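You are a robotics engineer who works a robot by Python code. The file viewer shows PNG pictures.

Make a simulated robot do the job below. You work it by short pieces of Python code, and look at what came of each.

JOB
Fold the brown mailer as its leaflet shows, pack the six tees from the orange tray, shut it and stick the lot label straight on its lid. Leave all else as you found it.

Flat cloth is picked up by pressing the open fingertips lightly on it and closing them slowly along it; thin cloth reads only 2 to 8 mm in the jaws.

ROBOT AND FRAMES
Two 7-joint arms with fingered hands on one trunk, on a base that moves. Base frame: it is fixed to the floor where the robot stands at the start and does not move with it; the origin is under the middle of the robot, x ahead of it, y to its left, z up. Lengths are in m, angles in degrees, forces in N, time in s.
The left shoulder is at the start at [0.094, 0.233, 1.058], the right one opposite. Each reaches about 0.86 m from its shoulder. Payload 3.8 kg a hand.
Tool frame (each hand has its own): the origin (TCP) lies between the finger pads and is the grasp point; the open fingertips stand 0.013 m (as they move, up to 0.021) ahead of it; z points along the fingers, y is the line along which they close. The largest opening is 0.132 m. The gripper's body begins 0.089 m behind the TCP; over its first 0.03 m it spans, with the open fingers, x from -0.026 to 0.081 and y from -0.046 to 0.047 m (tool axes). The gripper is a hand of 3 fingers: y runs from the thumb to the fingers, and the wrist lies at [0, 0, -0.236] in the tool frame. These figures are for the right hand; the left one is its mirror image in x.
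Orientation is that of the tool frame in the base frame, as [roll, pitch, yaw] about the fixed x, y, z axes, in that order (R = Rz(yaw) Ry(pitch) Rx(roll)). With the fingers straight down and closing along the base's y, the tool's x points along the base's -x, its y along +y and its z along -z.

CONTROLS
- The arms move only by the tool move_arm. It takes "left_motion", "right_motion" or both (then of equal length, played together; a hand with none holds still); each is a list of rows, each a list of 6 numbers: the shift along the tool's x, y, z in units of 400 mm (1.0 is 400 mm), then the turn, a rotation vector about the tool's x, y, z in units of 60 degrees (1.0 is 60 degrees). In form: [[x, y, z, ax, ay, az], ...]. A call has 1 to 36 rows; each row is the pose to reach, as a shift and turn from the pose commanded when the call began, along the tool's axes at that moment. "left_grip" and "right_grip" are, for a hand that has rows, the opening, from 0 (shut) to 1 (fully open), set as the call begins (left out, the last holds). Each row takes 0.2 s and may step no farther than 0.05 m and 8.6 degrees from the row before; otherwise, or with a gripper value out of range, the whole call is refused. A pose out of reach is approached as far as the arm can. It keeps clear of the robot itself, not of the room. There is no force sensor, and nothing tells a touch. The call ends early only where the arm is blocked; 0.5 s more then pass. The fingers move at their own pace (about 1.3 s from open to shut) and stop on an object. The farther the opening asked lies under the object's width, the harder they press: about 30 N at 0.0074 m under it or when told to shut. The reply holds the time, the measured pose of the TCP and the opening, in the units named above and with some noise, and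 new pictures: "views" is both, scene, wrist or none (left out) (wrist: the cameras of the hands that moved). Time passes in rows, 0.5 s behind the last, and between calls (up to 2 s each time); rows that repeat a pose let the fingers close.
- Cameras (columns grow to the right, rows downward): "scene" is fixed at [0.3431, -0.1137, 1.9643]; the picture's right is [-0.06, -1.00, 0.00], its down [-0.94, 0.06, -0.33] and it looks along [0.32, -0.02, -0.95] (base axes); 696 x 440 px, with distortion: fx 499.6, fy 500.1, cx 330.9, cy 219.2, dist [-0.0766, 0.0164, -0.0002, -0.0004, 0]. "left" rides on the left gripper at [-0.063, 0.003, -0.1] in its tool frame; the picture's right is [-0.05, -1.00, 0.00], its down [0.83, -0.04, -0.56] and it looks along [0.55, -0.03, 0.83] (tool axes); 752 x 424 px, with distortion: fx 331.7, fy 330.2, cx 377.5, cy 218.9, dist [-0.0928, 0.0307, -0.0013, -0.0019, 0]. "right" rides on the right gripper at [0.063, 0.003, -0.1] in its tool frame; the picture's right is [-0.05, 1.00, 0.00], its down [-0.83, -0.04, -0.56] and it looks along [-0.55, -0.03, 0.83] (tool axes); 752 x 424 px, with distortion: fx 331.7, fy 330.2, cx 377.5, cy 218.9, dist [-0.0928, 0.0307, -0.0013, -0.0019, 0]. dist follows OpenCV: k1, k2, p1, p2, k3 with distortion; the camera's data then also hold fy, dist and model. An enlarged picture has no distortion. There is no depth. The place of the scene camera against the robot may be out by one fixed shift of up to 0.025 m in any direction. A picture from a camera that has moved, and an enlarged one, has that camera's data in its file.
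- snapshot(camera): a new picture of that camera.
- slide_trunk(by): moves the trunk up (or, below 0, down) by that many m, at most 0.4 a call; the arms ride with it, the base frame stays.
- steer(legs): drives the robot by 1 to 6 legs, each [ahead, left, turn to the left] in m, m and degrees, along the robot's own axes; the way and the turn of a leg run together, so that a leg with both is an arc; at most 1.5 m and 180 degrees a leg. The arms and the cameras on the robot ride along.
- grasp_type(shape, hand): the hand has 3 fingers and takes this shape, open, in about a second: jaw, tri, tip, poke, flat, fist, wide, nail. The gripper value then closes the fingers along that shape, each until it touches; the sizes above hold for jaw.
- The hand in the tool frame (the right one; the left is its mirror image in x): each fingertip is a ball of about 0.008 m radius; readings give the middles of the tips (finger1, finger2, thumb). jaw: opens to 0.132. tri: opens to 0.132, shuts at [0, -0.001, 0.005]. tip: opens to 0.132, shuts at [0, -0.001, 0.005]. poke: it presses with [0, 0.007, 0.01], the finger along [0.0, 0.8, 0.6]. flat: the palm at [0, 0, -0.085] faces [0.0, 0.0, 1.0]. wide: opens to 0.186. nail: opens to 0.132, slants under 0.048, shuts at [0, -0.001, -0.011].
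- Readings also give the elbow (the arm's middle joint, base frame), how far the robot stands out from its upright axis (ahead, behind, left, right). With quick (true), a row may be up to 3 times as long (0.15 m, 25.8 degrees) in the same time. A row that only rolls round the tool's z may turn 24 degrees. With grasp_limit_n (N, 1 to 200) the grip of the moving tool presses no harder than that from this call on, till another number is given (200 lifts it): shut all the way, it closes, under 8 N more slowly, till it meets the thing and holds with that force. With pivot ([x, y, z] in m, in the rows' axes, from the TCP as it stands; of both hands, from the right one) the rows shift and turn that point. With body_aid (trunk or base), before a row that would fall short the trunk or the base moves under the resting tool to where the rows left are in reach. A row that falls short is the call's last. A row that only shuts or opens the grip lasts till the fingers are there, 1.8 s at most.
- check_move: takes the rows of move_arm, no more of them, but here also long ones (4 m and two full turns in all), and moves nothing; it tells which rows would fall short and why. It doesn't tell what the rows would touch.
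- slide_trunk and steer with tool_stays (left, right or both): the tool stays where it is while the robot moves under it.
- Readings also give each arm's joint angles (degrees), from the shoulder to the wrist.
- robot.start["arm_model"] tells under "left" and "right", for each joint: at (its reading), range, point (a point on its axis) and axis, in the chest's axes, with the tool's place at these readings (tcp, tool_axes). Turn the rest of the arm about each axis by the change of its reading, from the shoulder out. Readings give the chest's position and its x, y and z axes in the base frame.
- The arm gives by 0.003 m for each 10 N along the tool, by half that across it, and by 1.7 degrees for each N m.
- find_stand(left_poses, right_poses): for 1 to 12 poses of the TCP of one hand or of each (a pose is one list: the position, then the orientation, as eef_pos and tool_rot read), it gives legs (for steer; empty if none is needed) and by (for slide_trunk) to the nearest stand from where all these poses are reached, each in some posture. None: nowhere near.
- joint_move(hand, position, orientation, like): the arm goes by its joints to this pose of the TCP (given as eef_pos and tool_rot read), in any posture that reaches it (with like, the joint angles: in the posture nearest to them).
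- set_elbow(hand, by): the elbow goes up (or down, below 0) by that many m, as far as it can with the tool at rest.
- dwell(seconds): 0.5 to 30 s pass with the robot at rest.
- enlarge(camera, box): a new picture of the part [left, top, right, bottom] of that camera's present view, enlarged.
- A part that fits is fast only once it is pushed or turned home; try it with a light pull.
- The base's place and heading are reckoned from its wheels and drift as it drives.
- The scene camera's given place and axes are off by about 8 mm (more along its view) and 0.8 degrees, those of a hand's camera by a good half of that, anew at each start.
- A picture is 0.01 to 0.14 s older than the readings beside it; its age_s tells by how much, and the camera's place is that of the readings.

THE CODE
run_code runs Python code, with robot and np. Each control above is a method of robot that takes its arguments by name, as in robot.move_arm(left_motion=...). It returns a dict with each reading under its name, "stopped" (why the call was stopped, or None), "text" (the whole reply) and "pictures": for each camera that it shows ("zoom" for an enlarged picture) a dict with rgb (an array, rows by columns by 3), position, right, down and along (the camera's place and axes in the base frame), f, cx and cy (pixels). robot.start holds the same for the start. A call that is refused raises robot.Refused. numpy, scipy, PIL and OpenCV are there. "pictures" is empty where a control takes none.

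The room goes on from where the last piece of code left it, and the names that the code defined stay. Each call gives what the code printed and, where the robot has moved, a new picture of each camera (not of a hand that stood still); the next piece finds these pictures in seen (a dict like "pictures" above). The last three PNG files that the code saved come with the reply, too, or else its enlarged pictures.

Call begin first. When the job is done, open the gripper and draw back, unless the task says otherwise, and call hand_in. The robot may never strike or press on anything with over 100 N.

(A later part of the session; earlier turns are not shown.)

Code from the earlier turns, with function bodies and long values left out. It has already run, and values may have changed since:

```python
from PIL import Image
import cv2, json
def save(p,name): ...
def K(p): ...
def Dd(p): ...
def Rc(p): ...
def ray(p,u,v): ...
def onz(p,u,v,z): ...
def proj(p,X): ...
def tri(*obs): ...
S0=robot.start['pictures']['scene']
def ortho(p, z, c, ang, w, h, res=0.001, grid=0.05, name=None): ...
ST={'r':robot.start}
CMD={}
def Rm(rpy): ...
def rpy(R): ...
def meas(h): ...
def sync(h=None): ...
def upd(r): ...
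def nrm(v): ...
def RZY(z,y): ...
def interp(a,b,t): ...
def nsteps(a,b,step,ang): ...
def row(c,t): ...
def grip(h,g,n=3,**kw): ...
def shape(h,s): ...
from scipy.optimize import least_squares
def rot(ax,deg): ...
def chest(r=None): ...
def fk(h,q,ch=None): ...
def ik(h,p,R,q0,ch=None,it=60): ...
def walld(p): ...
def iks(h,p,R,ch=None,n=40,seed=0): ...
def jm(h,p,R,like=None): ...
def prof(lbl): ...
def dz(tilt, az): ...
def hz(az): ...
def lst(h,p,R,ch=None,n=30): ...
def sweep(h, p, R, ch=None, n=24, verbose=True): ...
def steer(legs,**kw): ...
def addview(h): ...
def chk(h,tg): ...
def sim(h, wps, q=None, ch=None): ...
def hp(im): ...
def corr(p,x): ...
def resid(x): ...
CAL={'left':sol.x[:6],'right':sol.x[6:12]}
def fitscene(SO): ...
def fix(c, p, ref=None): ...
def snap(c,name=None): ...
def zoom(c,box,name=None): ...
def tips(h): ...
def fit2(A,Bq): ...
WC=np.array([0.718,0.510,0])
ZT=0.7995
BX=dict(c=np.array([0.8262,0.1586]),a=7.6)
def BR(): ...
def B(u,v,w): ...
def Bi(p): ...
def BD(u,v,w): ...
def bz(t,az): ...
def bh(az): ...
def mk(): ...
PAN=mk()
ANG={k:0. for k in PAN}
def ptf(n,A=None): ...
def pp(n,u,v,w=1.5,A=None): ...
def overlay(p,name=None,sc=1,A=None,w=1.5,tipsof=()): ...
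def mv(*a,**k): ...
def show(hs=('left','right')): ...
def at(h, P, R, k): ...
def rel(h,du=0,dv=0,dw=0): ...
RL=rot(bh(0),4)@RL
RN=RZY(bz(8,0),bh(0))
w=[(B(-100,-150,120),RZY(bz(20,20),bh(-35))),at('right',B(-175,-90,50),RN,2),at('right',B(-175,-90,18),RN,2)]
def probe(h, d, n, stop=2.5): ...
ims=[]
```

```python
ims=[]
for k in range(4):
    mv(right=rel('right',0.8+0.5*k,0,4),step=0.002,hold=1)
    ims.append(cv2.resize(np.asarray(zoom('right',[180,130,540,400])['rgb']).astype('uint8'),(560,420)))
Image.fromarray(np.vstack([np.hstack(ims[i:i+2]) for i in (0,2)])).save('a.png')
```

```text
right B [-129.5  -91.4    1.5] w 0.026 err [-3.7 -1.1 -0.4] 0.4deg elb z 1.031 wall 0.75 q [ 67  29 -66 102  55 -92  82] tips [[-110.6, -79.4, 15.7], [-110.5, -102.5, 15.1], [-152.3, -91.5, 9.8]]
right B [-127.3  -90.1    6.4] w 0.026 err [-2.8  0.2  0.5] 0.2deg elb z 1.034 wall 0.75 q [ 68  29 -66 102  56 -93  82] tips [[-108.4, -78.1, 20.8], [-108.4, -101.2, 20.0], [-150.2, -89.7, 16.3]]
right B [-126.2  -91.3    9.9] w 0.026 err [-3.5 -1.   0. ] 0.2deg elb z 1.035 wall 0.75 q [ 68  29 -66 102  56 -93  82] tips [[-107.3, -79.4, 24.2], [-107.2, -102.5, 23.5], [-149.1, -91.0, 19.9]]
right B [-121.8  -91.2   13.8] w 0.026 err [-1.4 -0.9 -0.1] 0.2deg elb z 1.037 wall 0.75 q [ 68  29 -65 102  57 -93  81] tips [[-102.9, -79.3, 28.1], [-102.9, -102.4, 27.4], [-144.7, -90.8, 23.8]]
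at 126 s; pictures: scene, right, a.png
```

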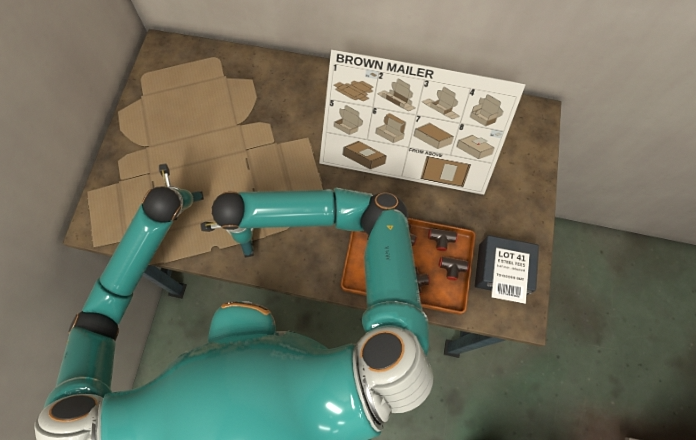

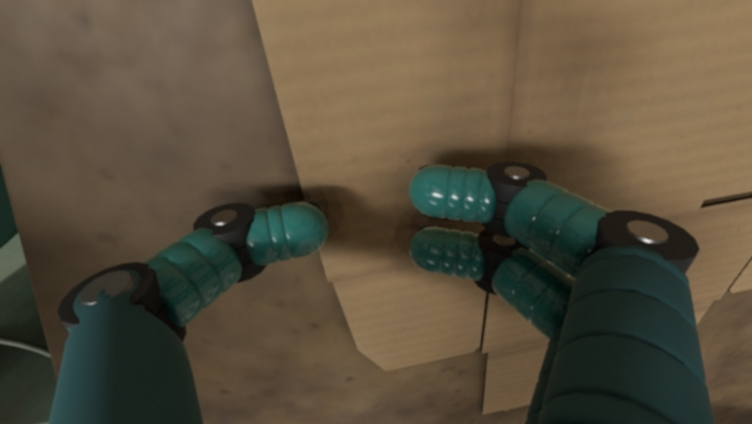

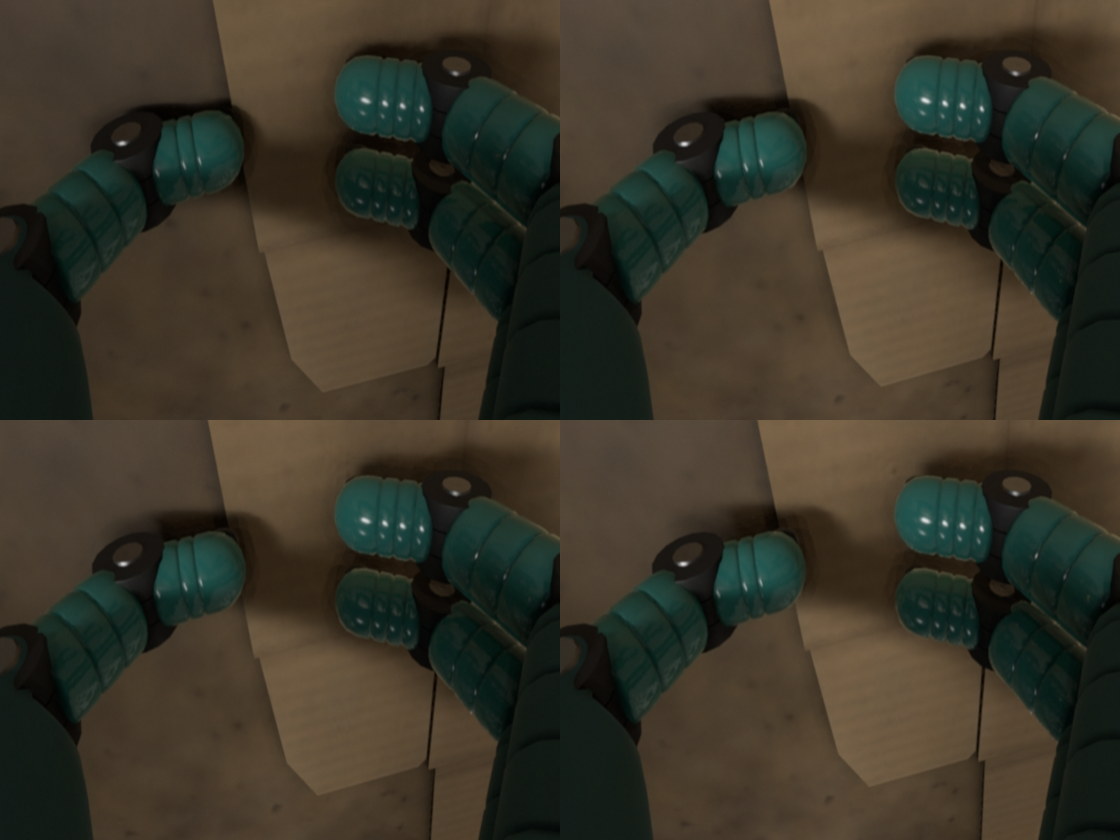

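```python
from scipy.ndimage import map_coordinates
SLOT=[[(u0-17,v0-2.2),(u0+17,v0-2.2),(u0+17,v0+2.2),(u0-17,v0+2.2)] for u0 in(-43.5,43.5) for v0 in(-122.5,122.5)]
def edgepts(names):
    out=[]
    for n in names:
        polys=SLOT if n=='slots' else [PAN[n][3]]
        for poly in polys:
            V=np.array(poly,float)
            for a,b in zip(V,np.roll(V,-1,0)):
                k=max(1,int(np.linalg.norm(b-a)/6))
                for t in (np.arange(k)+0.5)/k: out.append(('base' if n=='slots' else n,*(a+(b-a)*t)))
    return out
def dtimg(p,lo=12,hi=30):
    im=np.asarray(p['rgb']).astype('uint8');g=cv2.GaussianBlur(im,(0,0),1.0);E=cv2.Canny(g,lo,hi)
    hsv=cv2.cvtColor(g,cv2.COLOR_RGB2HSV);bad=cv2.dilate(((hsv[...,0]>40)&(hsv[...,0]<110)).astype('uint8'),np.ones((7,7),'uint8'))
    E[bad>0]=0;return cv2.distanceTransform(255-E,cv2.DIST_L2,5)
def getv(free): return np.array([BX['c'][0]*1000 if f=='x' else BX['c'][1]*1000 if f=='y' else BX['a'] if f=='a' else ANG[f] for f in free],float)
def setv(free,x):
    for f,v in zip(free,x):
        if f=='x': BX['c']=np.array([v/1000,BX['c'][1]])
        elif f=='y': BX['c']=np.array([BX['c'][0],v/1000])
        elif f=='a': BX['a']=float(v)
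        else: ANG[f]=float(v)
def wpts(EP,w=3):
    T={n:ptf(n) for n in set(e[0] for e in EP)}
    X=np.array([T[n][0]@np.array([u,v,w])+T[n][1] for n,u,v in EP]);return np.r_[BX['c'],ZT]+X@BR().T/1000
def fitedge(pics,names,free=('x','y','a'),scales=(6,3,1.2),w=3):
    EP=edgepts(names);D=[dtimg(p) for p in pics]
    def f(x):
        setv(free,x);X=wpts(EP,w);o=[]
        for p,d in zip(pics,D):
            Y=(X-p['position'])@Rc(p);q=proj(p,X);e=map_coordinates(d,[q[:,1],q[:,0]],order=1,cval=20,mode='constant');e[(Y[:,2]<0.02)|(np.hypot(Y[:,0],Y[:,1])>1.5*Y[:,2])]=20;o.append(np.minimum(e,20))
        return np.concatenate(o)
    x=getv(free)
    for s in scales: x=least_squares(f,x,loss='cauchy',f_scale=s,diff_step=None,x_scale=1.0,jac=lambda x:np.array([(f(x+0.2*e)-f(x-0.2*e))/0.4 for e in np.eye(len(x))]).T,max_nfev=30).x
    r=f(x);print('fit',dict(zip(free,np.round(x,1).tolist())),'inliers',int((r<1.5).sum()),'of',int((r<20).sum()))
def fitpts(obs,free):
    def f(x):
        setv(free,x);return np.ravel([proj(p,B(*pp(n,*uv)))[0]-np.array(px) for p,n,uv,px in obs])
    s=least_squares(f,getv(free),x_scale=1.0);print('fit',dict(zip(free,np.round(s.x,1).tolist())),np.round(f(s.x),1))
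z=zoom('scene',[70,45,340,275]);Lp=snap('left');Rp=snap('right')
BX['a']=11.3;BX['c']=np.array([0.830,0.158])
fitedge([z,Lp],['slots','tuck','wL','wR','eKL','eKR','iL','iR'])
overlay(z,'a.png',2);overlay(Rp,'b.png',1.5);overlay(Lp,'c.png');
```

```text
fit {'x': 834.5, 'y': 161.7, 'a': 11.2} inliers 414 of 532
at 126 s; pictures: a.png, b.png, c.png
```

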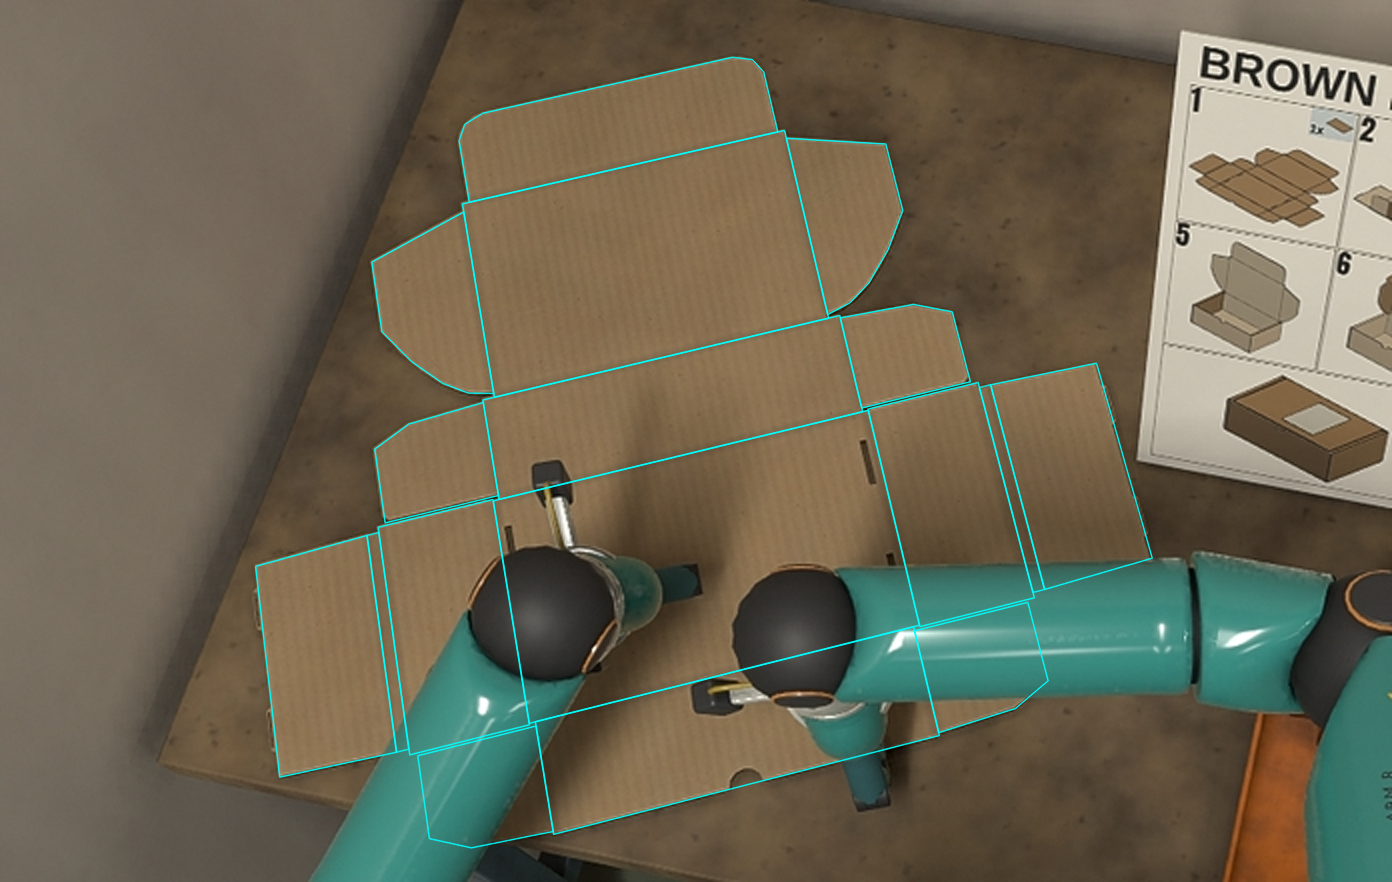

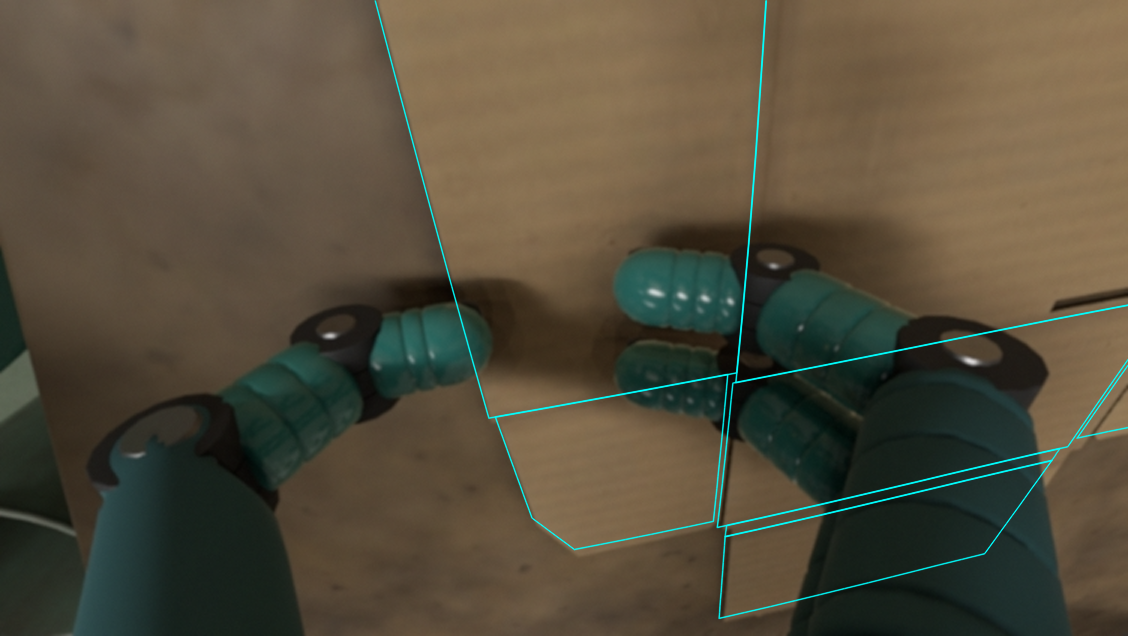

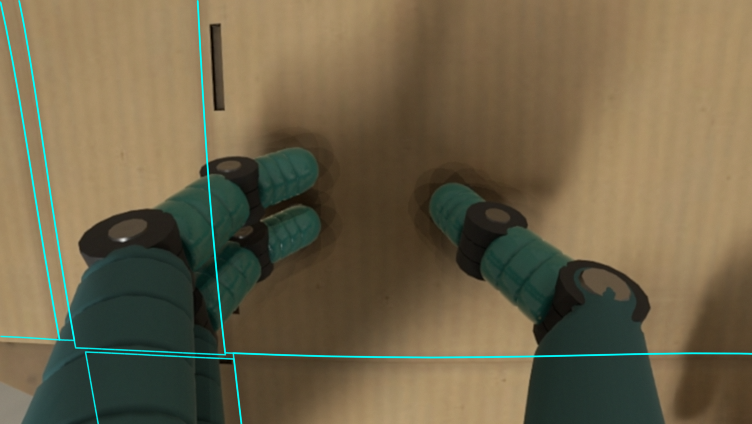

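```python
def TT(p): d=np.array(p)[:2]-WC[:2];return np.round(np.array([d@[0.9646,-0.264],d@[0.264,0.9646]]),3)
def fromT(X,Y): return WC[:2]+X*np.array([0.9646,-0.264])+Y*np.array([0.264,0.9646])
SC=corr(S0,CAL['scene'])
for n,(u,v,z) in dict(tabFL=(64,243,ZT),tabFR=(545,345,ZT),tabBL=(148,30,ZT),tabBR=(562,100,ZT),trayBL=(358,209,.822),trayFL=(341,289,.822),trayFR=(466,315,.822),trayBR=(476,230,.822),leafL=(319,163,ZT),leafR=(484,194,ZT)).items(): print(n,TT(onz(SC,u,v,z)))
print('robot',TT(ST['r']['robot x, y, heading']),'box',TT(BX['c']))
mv(left=rel('left',0,0,35),right=[rel('right',0,0,60),(B(-110,-240,150),RZY(bz(20,20),bh(-20)))],lg=1.0)
upd(robot.dwell(seconds=0.5));sync()
RL=RZY(bz(22,0),bh(90));RL=rot(bh(0),1.9)@RL
print(np.array(ST['r']['left_fingertips'])@RL.T)
pL=B(30,0,16)
def rigid(pose,c0,a0,c1,a1):
    Q=rot([0,0,1],a1-a0);return (np.r_[c1,0]+Q@(pose[0]-np.r_[c0,0]),Q@pose[1])
c0,a0=BX['c'].copy(),BX['a'];c1=c0-0.08*hz(a0)[:2];c2=fromT(0.055,-0.345)
sim('left',[(pL,RL),rigid((pL,RL),c0,a0,c1,a0),rigid((pL,RL),c0,a0,c2,-15.3)]);
```

```text
tabFL [0.002 0.   ]
tabFR [-0.008 -1.175]
tabBL [0.657 0.001]
tabBR [ 0.655 -1.183]
trayBL [ 0.224 -0.694]
trayFL [ 0.024 -0.692]
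trayFR [ 0.021 -0.982]
trayBR [ 0.228 -0.982]
leafL [ 0.336 -0.574]
leafR [ 0.335 -0.997]
robot [-0.271 -0.594] box [ 0.204 -0.305]
left B [-12.2  57.7  53. ] w 0.1322 err [ 2.7 -1.4  1.5] 0.4deg elb z 0.939 wall 0.21 q [  47   21  -27  102   18 -104  130] tips [[5.5, 131.2, 60.0], [-15.7, 133.1, 48.7], [-15.0, -17.0, 44.1]]
right B [-111.7 -241.3  148.5] w 0.026 err [-1.7 -1.3 -1.5] 0.4deg elb z 1.097 wall 0.92 q [ 61  60 -41 123  68 -90  86] tips [[-93.1, -239.8, 167.3], [-100.6, -260.8, 161.3], [-134.6, -234.3, 155.5]]
[[-0.0014  0.0759  0.0033]
 [-0.0229  0.0718 -0.0069]
 [ 0.0159 -0.0732 -0.006 ]]
left True [ 54.  12. -29.  80.  16. -95. 132.] elb [0.5336 0.2965 0.9577] wall 0.25
left True [  45.   13.  -32.  100.   13. -105.  138.] elb [0.4905 0.3081 0.921 ] wall 0.25
left True [  35.   24.  -34.  119.   25. -102.  120.] elb [0.4383 0.3701 0.9074] wall 0.21
at 128 s; pictures: scene, right, left
```

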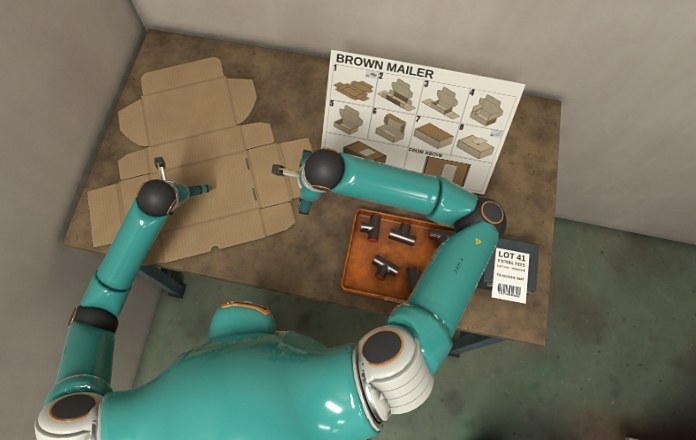

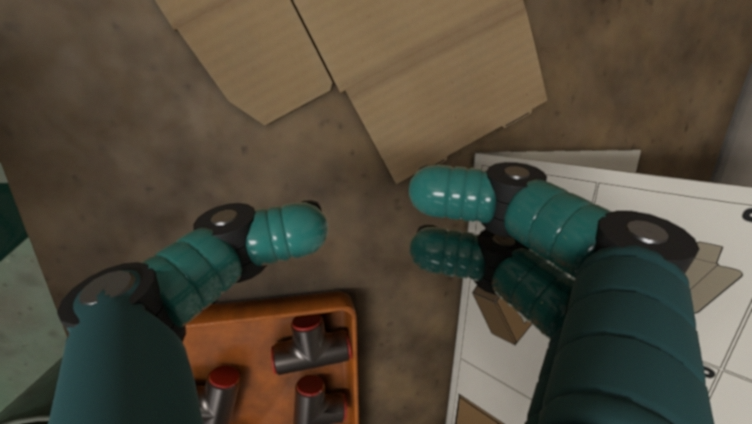

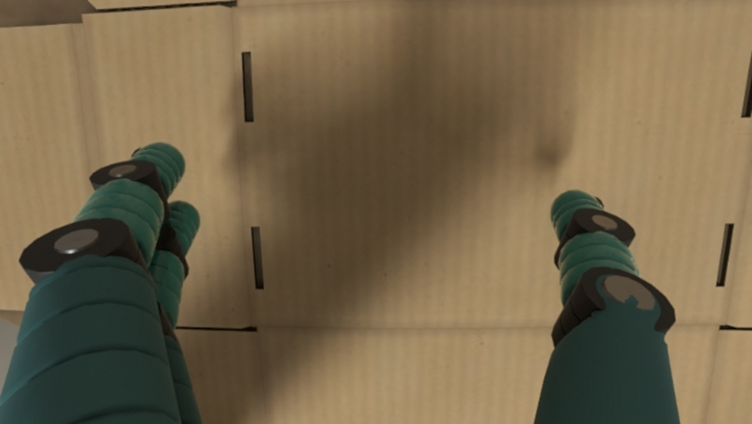

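```python
mv(left=[(B(30,0,45),RL),(B(30,0,24),RL)],hold=1)
probe('left',(0,0,-2),7,stop=2.5)
P0L=CMD['left']
mv(left=rigid(P0L,c0,a0,c1,a0),step=0.01,hold=1)
BX['c']=c1.copy()
def look(names,free=('x','y','a'),box=[70,45,340,300],cams=('left',),sc=2,out='a.png'):
    z=zoom('scene',box);ps=[snap(c) for c in cams]
    if names: fitedge([z]+ps,names,free)
    overlay(z,out,sc);return z,ps
FL=['slots','tuck','wL','wR','eKL','eKR','iL','iR','eFL','eFR']
look(FL,sc=1.5);print(TT(BX['c']))
```

```text
left B [28.8  0.8 22. ] w 0.1322 err [-1.2  0.8 -2. ] 0.3deg elb z 0.961 wall 0.25 q [ 54  13 -28  81  16 -96 132] tips [[42.6, 75.4, 25.4], [20.8, 75.7, 15.2], [29.8, -74.2, 15.9]]
probe -2.0 [np.float64(-1.4), np.float64(-0.7), np.float64(0.1), np.float64(1.0), np.float64(3.2)]
left B [29.5  0.3 17.2] w 0.1313 err [-0.5  0.3  3.2] 0.5deg elb z 0.957 wall 0.25 q [ 54  12 -28  80  16 -95 132] tips [[43.3, 75.0, 20.0], [20.5, 75.5, 10.8], [31.2, -74.1, 10.9]]
left B [-49.8  -0.8  17.6] w 0.1318 err [ 0.2 -0.8  3.6] 0.5deg elb z 0.924 wall 0.25 q [  44   13  -32  100   13 -104  138] tips [[-36.1, 73.9, 20.7], [-58.6, 73.3, 11.1], [-48.0, -75.2, 11.1]]
fit {'x': 758.0, 'y': 146.7, 'a': 11.8} inliers 232 of 508
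[ 0.134 -0.34 ]
at 135 s; pictures: scene, left, a.png
```

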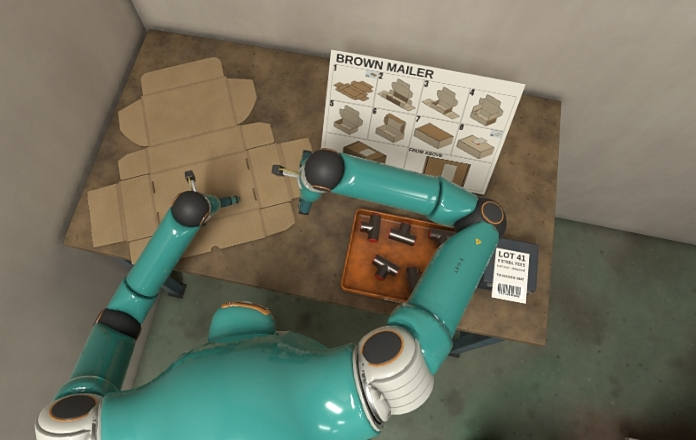

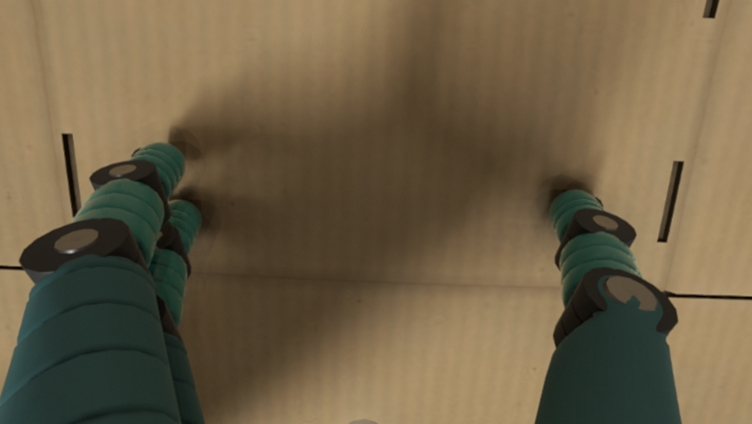

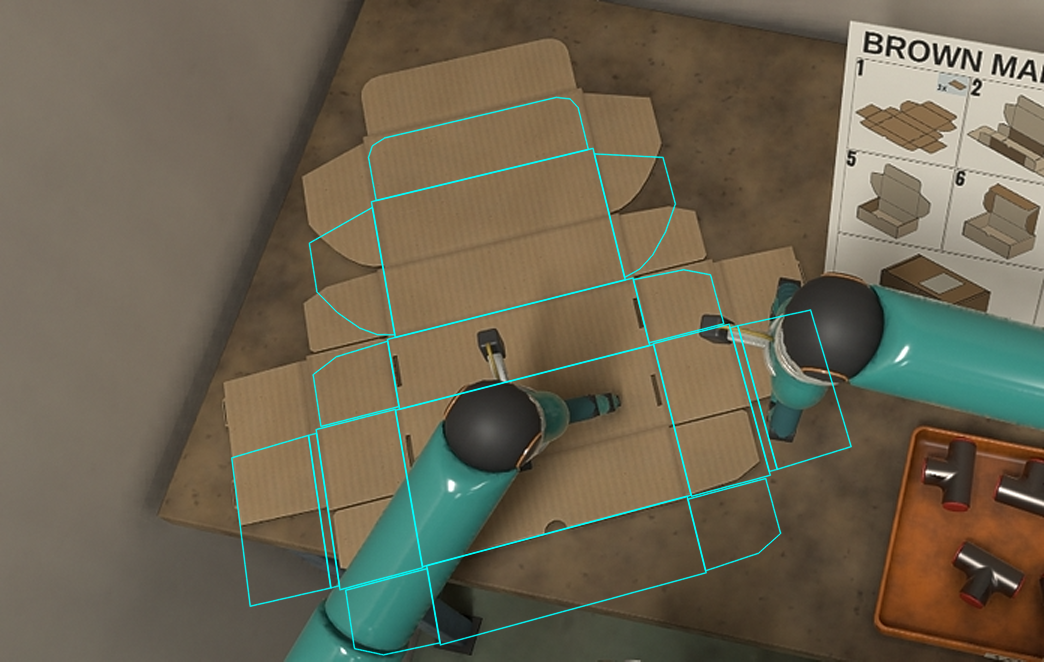

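```python
BX['c']=c0.copy();BX['a']=a0
mv(left=rel('left',0,0,-4),hold=1)
mv(left=rel('left',-20,0,0),step=0.004,hold=1)
look(FL,sc=1);
```

```text
left B [-49.7  -1.4  17.1] w 0.1302 err [ 0.3 -1.4  7.1] 0.6deg elb z 0.919 wall 0.25 q [  44   13  -32  100   13 -104  138] tips [[-36.0, 73.3, 20.1], [-58.4, 74.4, 9.6], [-47.9, -75.7, 10.7]]
left B [-68.8  -1.   17.6] w 0.1316 err [ 1.2 -1.   7.6] 0.8deg elb z 0.916 wall 0.25 q [  42   14  -33  104   12 -106  139] tips [[-54.9, 73.6, 20.7], [-77.2, 74.8, 10.2], [-67.3, -76.8, 11.5]]
fit {'x': 831.9, 'y': 161.9, 'a': 11.1} inliers 525 of 626
at 137 s; pictures: scene, left, a.png
```

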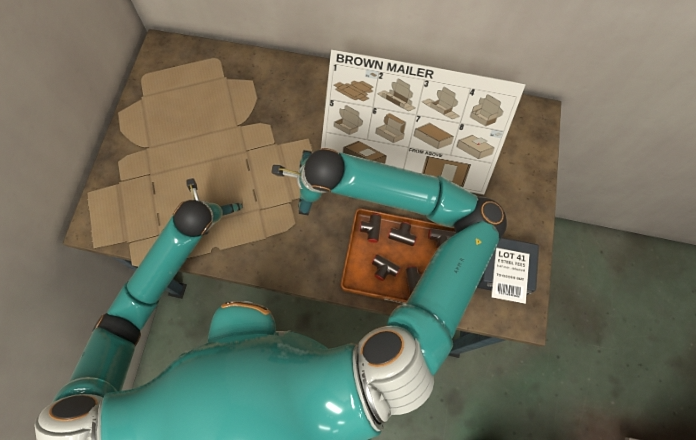

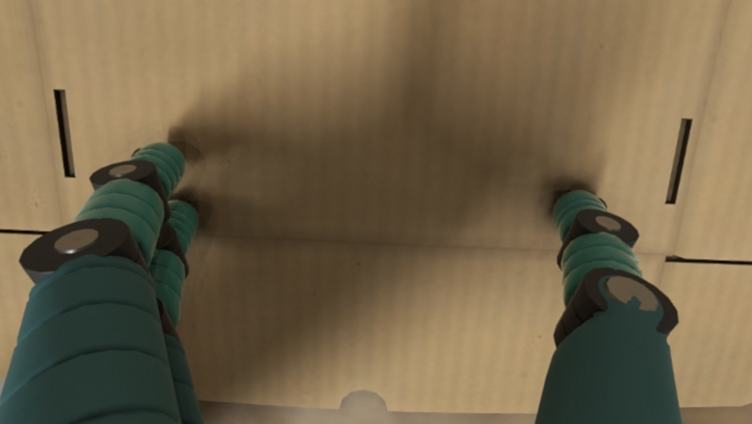

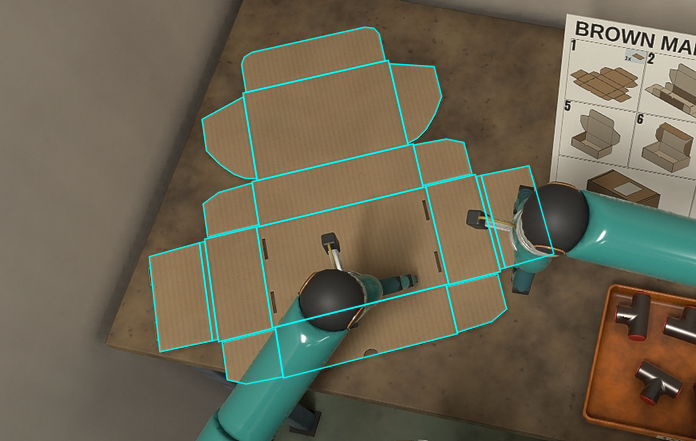

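```python
mv(left=rel('left',0,0,45))
shape('right','jaw')
RL=rot(bh(0),-4)@RZY(bz(22,0),bh(90));RR=rot(bh(0),7)@RZY(bz(22,0),bh(90))
print(np.array(ST['r']['left_fingertips'])@RL.T,np.array(ST['r']['right_fingertips'])@RR.T)
wl=[at('left',B(96,214,45),RL,1)];wr=[(B(-20,-170,120),RZY(bz(22,10),bh(35))),at('right',B(96,-214,45),RR,2)]
c0,a0=BX['c'].copy(),BX['a'];c1=c0-0.08*hz(a0)[:2];c2=fromT(0.055,-0.345)
for h,w in(('left',wl),('right',wr)):
    e=(w[-1][0]-[0,0,0.037],w[-1][1]);sim(h,w+[e,rigid(e,c0,a0,c1,a0),rigid(e,c0,a0,c2,-15.3)])
```

```text
left B [-68.6  -1.   53.8] w 0.1318 err [-1.1 -0.2 -1.2] 0.3deg elb z 0.926 wall 0.26 q [  45   13  -31  107   14 -113  139] tips [[-55.0, 73.7, 56.9], [-77.2, 73.4, 47.0], [-67.9, -75.8, 47.8]]
[[-0.0012  0.0759 -0.0044]
 [-0.0227  0.0702 -0.0143]
 [ 0.0153 -0.0734  0.0016]] [[-0.0222  0.0693 -0.0009]
 [-0.0006  0.0707  0.0078]
 [ 0.0153 -0.0697 -0.0121]]
left True [ 56.  26. -14.  74.  29. -90. 115.] elb [0.5366 0.3718 0.9908] wall 0.18
left True [ 54.  24. -15.  71.  28. -85. 114.] elb [0.5293 0.3673 0.9791] wall 0.19
left True [ 41.  27. -15.  94.  27. -94. 121.] elb [0.4718 0.3877 0.9372] wall 0.18
left True [ 42.  30. -17.  95.  40. -91.  99.] elb [0.4696 0.4033 0.945 ] wall 0.17
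right True [ 75.  46. -59. 103.  60. -84.  29.] elb [ 0.669  -0.3235  1.1125] wall 0.82
right True [ 82.  31. -69.  65.  66. -64. -39.] elb [ 0.6856 -0.2357  1.1098] wall 0.73
right True [ 79.  29. -70.  61.  64. -61. -40.] elb [ 0.6809 -0.2283  1.0912] wall 0.72
right True [ 75.  39. -72.  87.  57. -66. -23.] elb [ 0.6725 -0.2881  1.088 ] wall 0.78
right True [ 69.  39. -73. 117.  42. -92.  25.] elb [ 0.657  -0.3003  1.0547] wall 0.80
at 139 s; pictures: scene, right, left
```

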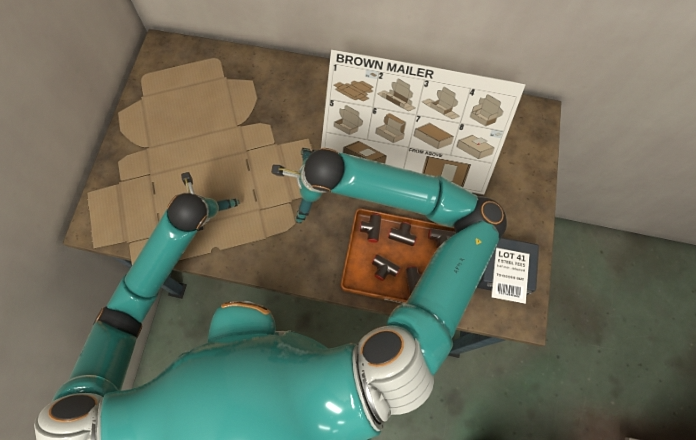

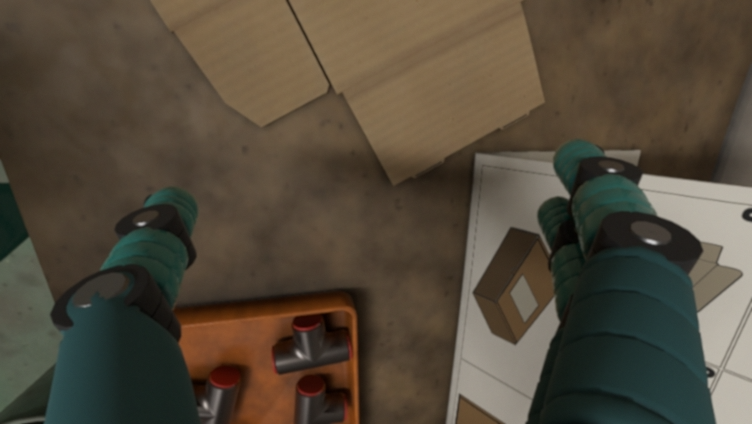

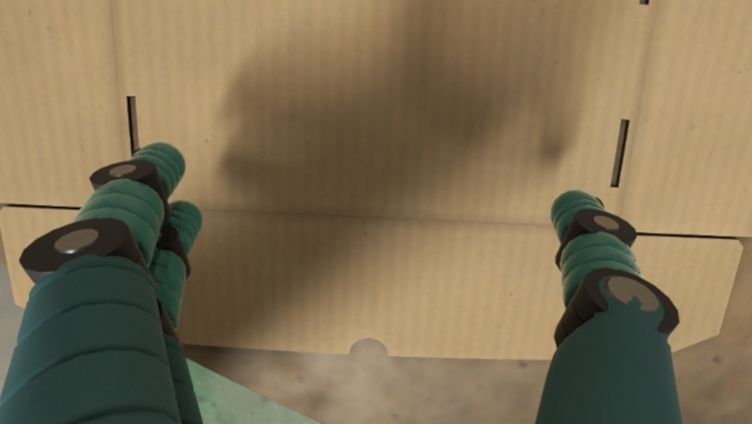

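```python
def fine(h,P,k,ax=(1,1,1),n=1):
    # correct the command so that tip k is measured at P (box mm)
    for i in range(n):
        e=(np.array(P,float)-Bi(tips(h)[k]))*np.array(ax);mv(**{h:rel(h,*e)},quiet=True)
mv(left=wl);mv(right=wr)
mv(left=at('left',B(96,214,16),RL,1),right=at('right',B(96,-214,16),RR,2),quiet=True)
fine('left',(96,214,14),1);fine('right',(96,-214,14),2)
probe('left',(0,0,-2),6,stop=1.5);probe('right',(0,0,-2),6,stop=1.5)
```

```text
left B [104.7 139.7  56.8] w 0.1318 err [-0.  -1.  -2.5] 0.3deg elb z 0.991 wall 0.18 q [ 56  25 -14  73  29 -90 115] tips [[118.2, 214.4, 52.7], [96.0, 213.0, 42.8], [105.4, 64.7, 58.1]]
right B [  94.1 -143.1   58.2] w 0.1319 err [-0.3 -0.4  1.1] 0.2deg elb z 1.106 wall 0.73 q [ 82  31 -68  65  65 -65 -40] tips [[84.6, -68.3, 57.6], [107.4, -70.5, 65.7], [95.8, -217.4, 46.2]]
probe -1.9 [np.float64(-1.8), np.float64(-1.0), np.float64(0.7), np.float64(1.8)]
left B [105.6 141.5  21.9] w 0.1318 err [0.2 0.4 1.8] 0.4deg elb z 0.980 wall 0.19 q [ 54  24 -15  70  28 -85 114] tips [[119.4, 216.2, 17.9], [96.6, 216.3, 7.5], [106.2, 66.5, 23.1]]
probe 1.3 [np.float64(2.0), np.float64(1.1), np.float64(2.6), np.float64(4.2)]
right B [  97.8 -138.2   20.2] w 0.1312 err [0.3 1.4 4.2] 1.0deg elb z 1.093 wall 0.71 q [ 80  28 -70  59  64 -61 -40] tips [[88.2, -63.4, 18.6], [110.9, -65.5, 26.8], [99.1, -214.1, 8.7]]
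at 153 s; pictures: scene, right, left
```

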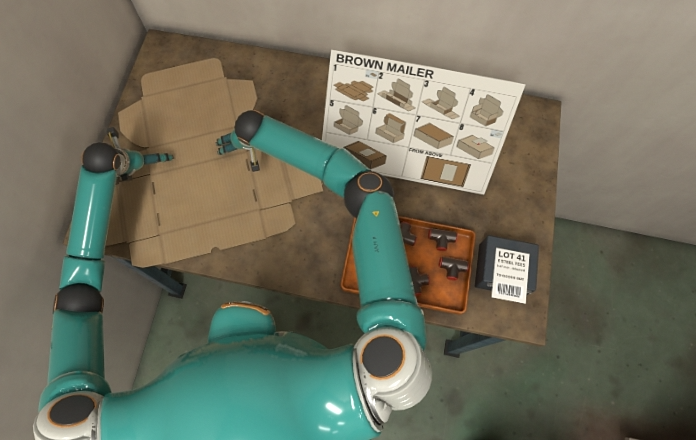

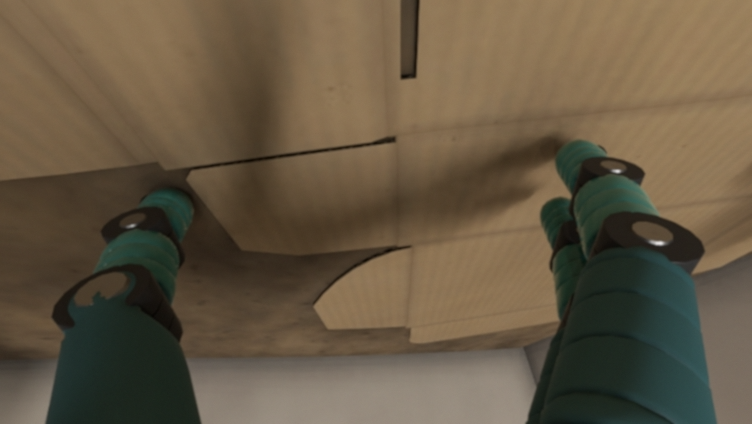

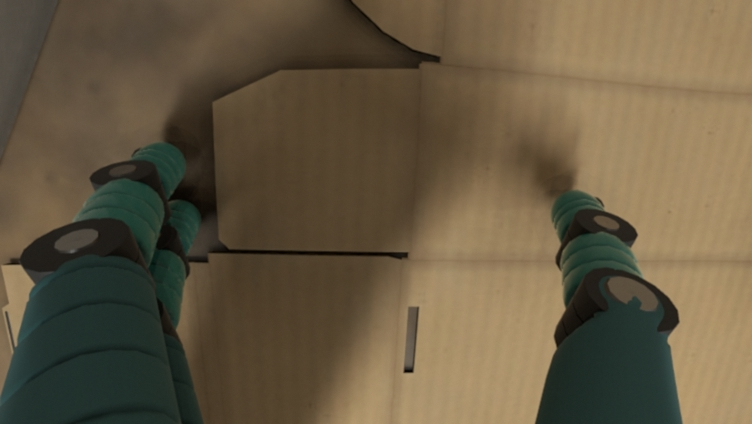

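```python
mv(left=rel('left',-11,0,0.5),right=rel('right',-13,0,1),step=0.005,quiet=True)
mv(left=rel('left',-60,0,0),right=rel('right',-60,0,0),step=0.008,hold=1)
BX['c']=c0-0.06*hz(a0)[:2]
look(FL,sc=1.5,cams=('left','right'));print(TT(BX['c']));show()
```

```text
left B [ 34.  141.9  22.2] w 0.1316 err [-0.4  0.8  1.6] 0.5deg elb z 0.946 wall 0.18 q [ 43  27 -15  92  28 -93 120] tips [[47.9, 216.6, 18.2], [25.0, 213.9, 8.6], [34.4, 66.9, 23.4]]
right B [  24.7 -137.7   21.8] w 0.1319 err [0.1 1.9 4.8] 1.2deg elb z 1.087 wall 0.77 q [ 76  37 -71  84  56 -66 -25] tips [[14.5, -63.0, 20.2], [37.2, -64.9, 28.5], [26.3, -212.4, 10.1]]
fit {'x': 775.8, 'y': 149.9, 'a': 11.4} inliers 562 of 808
[ 0.151 -0.332]
left B [ 92.  142.5  22.2] w 0.1316 err [-0.4  0.8  1.6] 0.5deg elb z 0.946 wall 0.18 q [ 43  27 -15  92  28 -93 120] tips [[106.3, 217.0, 18.2], [83.3, 214.5, 8.6], [92.1, 67.5, 23.4]]
right B [  81.4 -137.1   21.8] w 0.1319 err [0.1 1.9 4.8] 1.2deg elb z 1.087 wall 0.77 q [ 76  37 -71  84  56 -66 -25] tips [[71.6, -62.4, 20.2], [94.3, -64.3, 28.5], [82.6, -211.8, 10.1]]
at 156 s; pictures: scene, right, left, a.png
```

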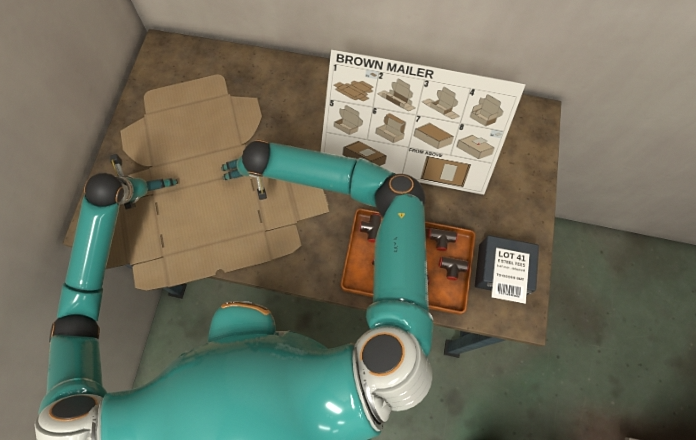

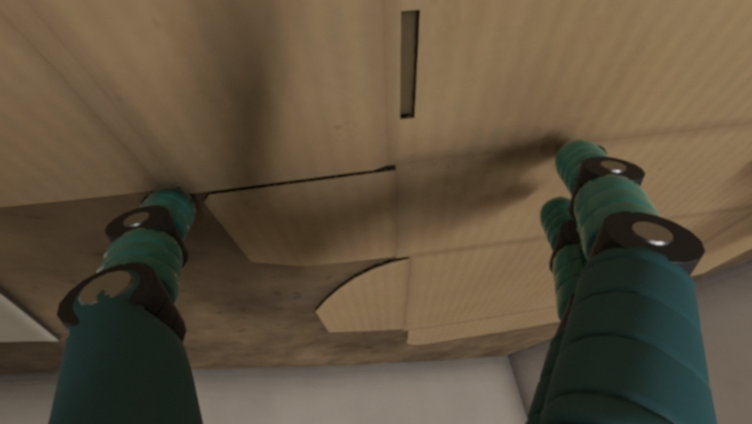

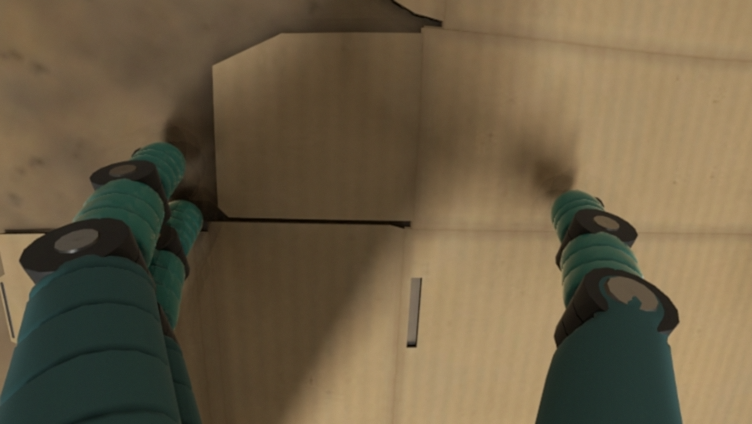

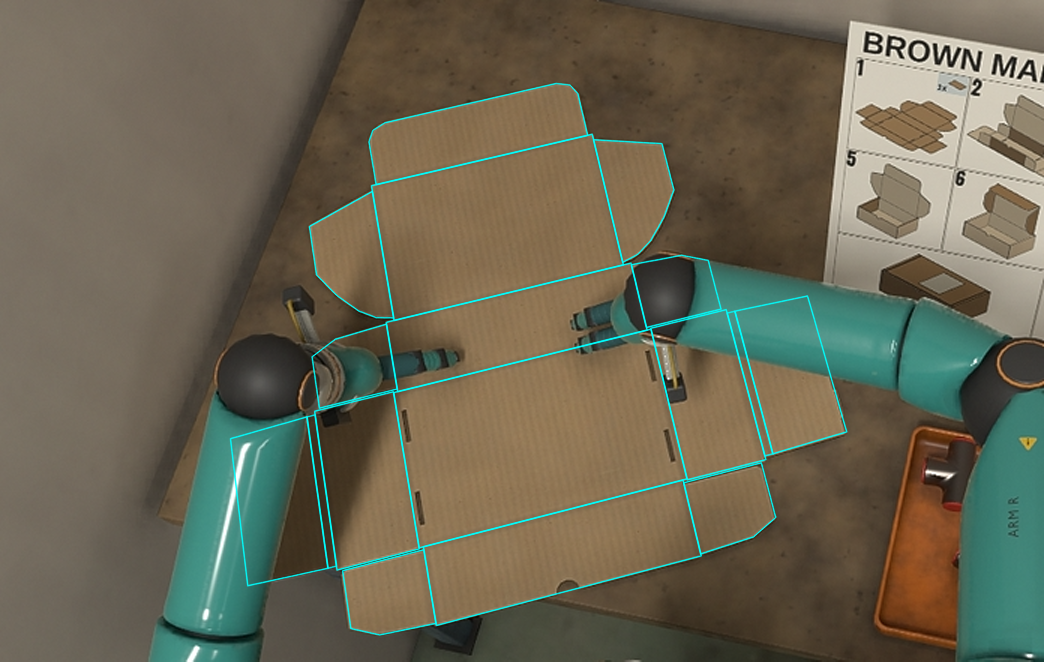

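```python
def carry(c1,a1,hs=('left','right'),n=8,step=0.008):
    c0,a0=BX['c'].copy(),BX['a'];W={h:[rigid(CMD[h],c0,a0,c0+(c1-c0)*t,a0+(a1-a0)*t) for t in np.arange(1,n+1)/n] for h in hs}
    BX['c']=np.array(c1);BX['a']=a1;mv(**W,step=step,hold=1)
carry(fromT(0.105,-0.348),-1)
look(FL,sc=1,cams=('left','right'));print(TT(BX['c']));show()
```

```text
left B [ 90.4 142.3  21.9] w 0.1317 err [-2.   0.6  1.3] 0.7deg elb z 0.937 wall 0.18 q [ 41  28 -16  95  33 -92 111] tips [[104.5, 216.9, 18.4], [81.6, 215.6, 8.0], [90.7, 67.3, 22.6]]
right B [  83.6 -137.8   21.3] w 0.132 err [2.4 1.3 4.3] 1.0deg elb z 1.077 wall 0.80 q [ 72  41 -72 104  48 -77   0] tips [[73.7, -63.0, 19.8], [96.4, -65.0, 28.0], [84.9, -212.4, 9.4]]
fit {'x': 726.5, 'y': 150.5, 'a': -0.6} inliers 548 of 832
[ 0.103 -0.344]
left B [ 92.3 137.7  21.9] w 0.1317 err [-2.   0.6  1.3] 0.7deg elb z 0.937 wall 0.18 q [ 41  28 -16  95  33 -92 111] tips [[106.9, 212.2, 18.4], [84.1, 211.1, 8.0], [92.1, 62.7, 22.6]]
right B [  83.6 -142.3   21.3] w 0.132 err [2.4 1.3 4.3] 1.0deg elb z 1.077 wall 0.80 q [ 72  41 -72 104  48 -77   0] tips [[74.2, -67.5, 19.8], [96.9, -69.6, 28.0], [84.4, -216.9, 9.4]]
at 160 s; pictures: scene, right, left, a.png
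```

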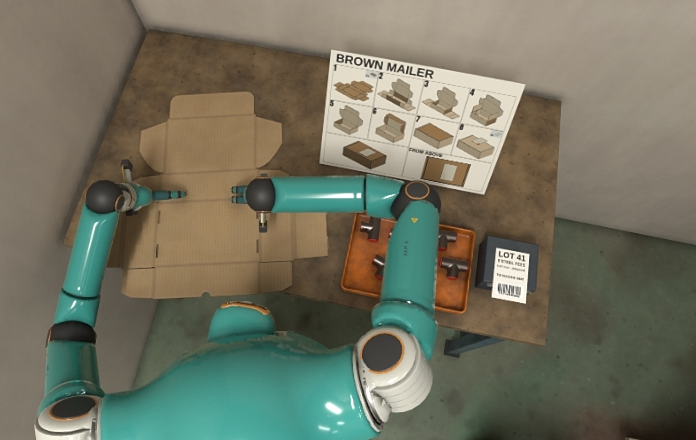

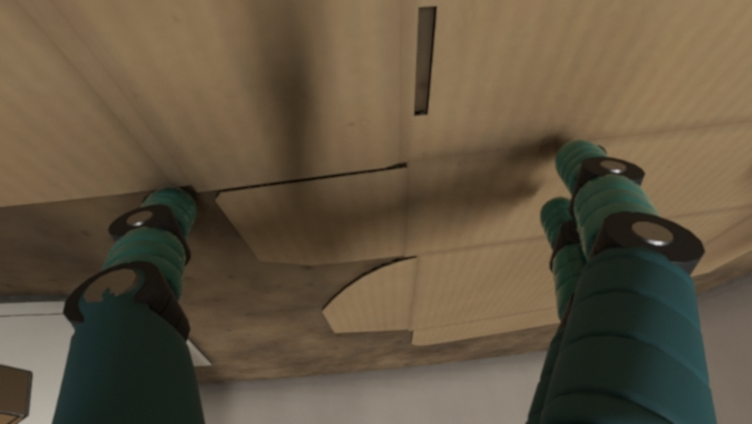

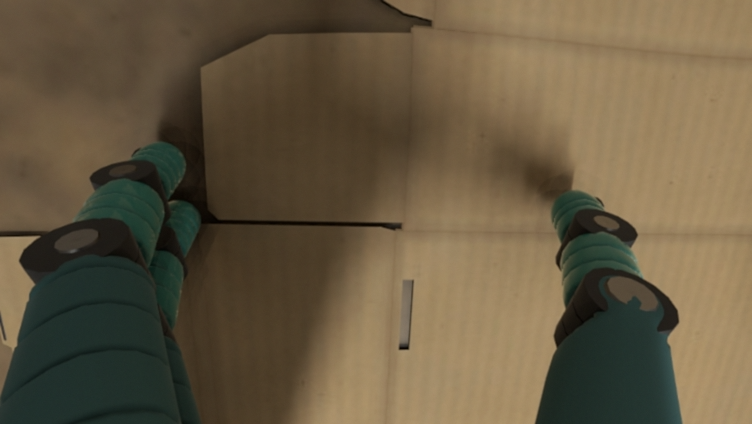

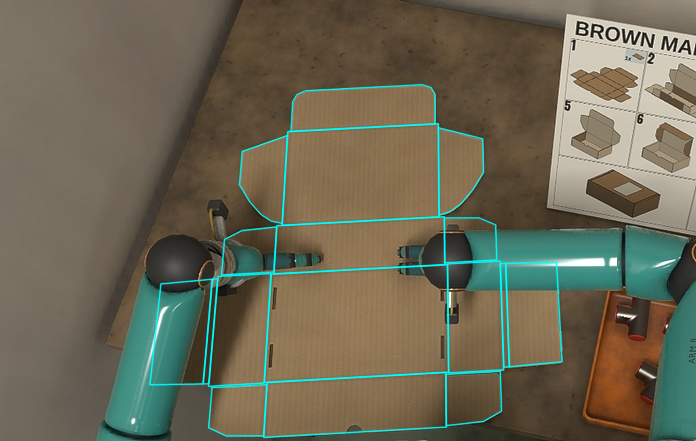

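```python
carry(fromT(0.05,-0.350),-15.3)
look(FL,sc=1.5,cams=('left','right'),box=[70,80,370,330]);print(TT(BX['c']));show()
```

```text
left B [ 92.7 139.6  21.8] w 0.1314 err [-1.7  2.5  1.2] 0.8deg elb z 0.940 wall 0.17 q [ 40  31 -18  99  40 -92 101] tips [[106.9, 214.2, 18.4], [83.9, 212.1, 8.8], [92.9, 64.6, 22.4]]
right B [  82.5 -144.8   21.8] w 0.1312 err [ 1.3 -1.3  4.8] 1.4deg elb z 1.049 wall 0.80 q [ 68  38 -74 119  41 -96  27] tips [[73.2, -70.0, 19.8], [95.9, -72.1, 28.1], [83.7, -217.5, 10.6]]
fit {'x': 672.7, 'y': 159.9, 'a': -15.3} inliers 568 of 820
[ 0.049 -0.35 ]
left B [ 94.1 139.2  21.8] w 0.1314 err [-1.7  2.5  1.2] 0.8deg elb z 0.940 wall 0.17 q [ 40  31 -18  99  40 -92 101] tips [[108.2, 213.8, 18.4], [85.3, 211.6, 8.8], [94.2, 64.2, 22.4]]
right B [  83.8 -145.3   21.8] w 0.1312 err [ 1.3 -1.3  4.8] 1.4deg elb z 1.049 wall 0.80 q [ 68  38 -74 119  41 -96  27] tips [[74.4, -70.5, 19.8], [97.1, -72.6, 28.1], [84.9, -217.9, 10.6]]
at 164 s; pictures: scene, right, left, a.png
```

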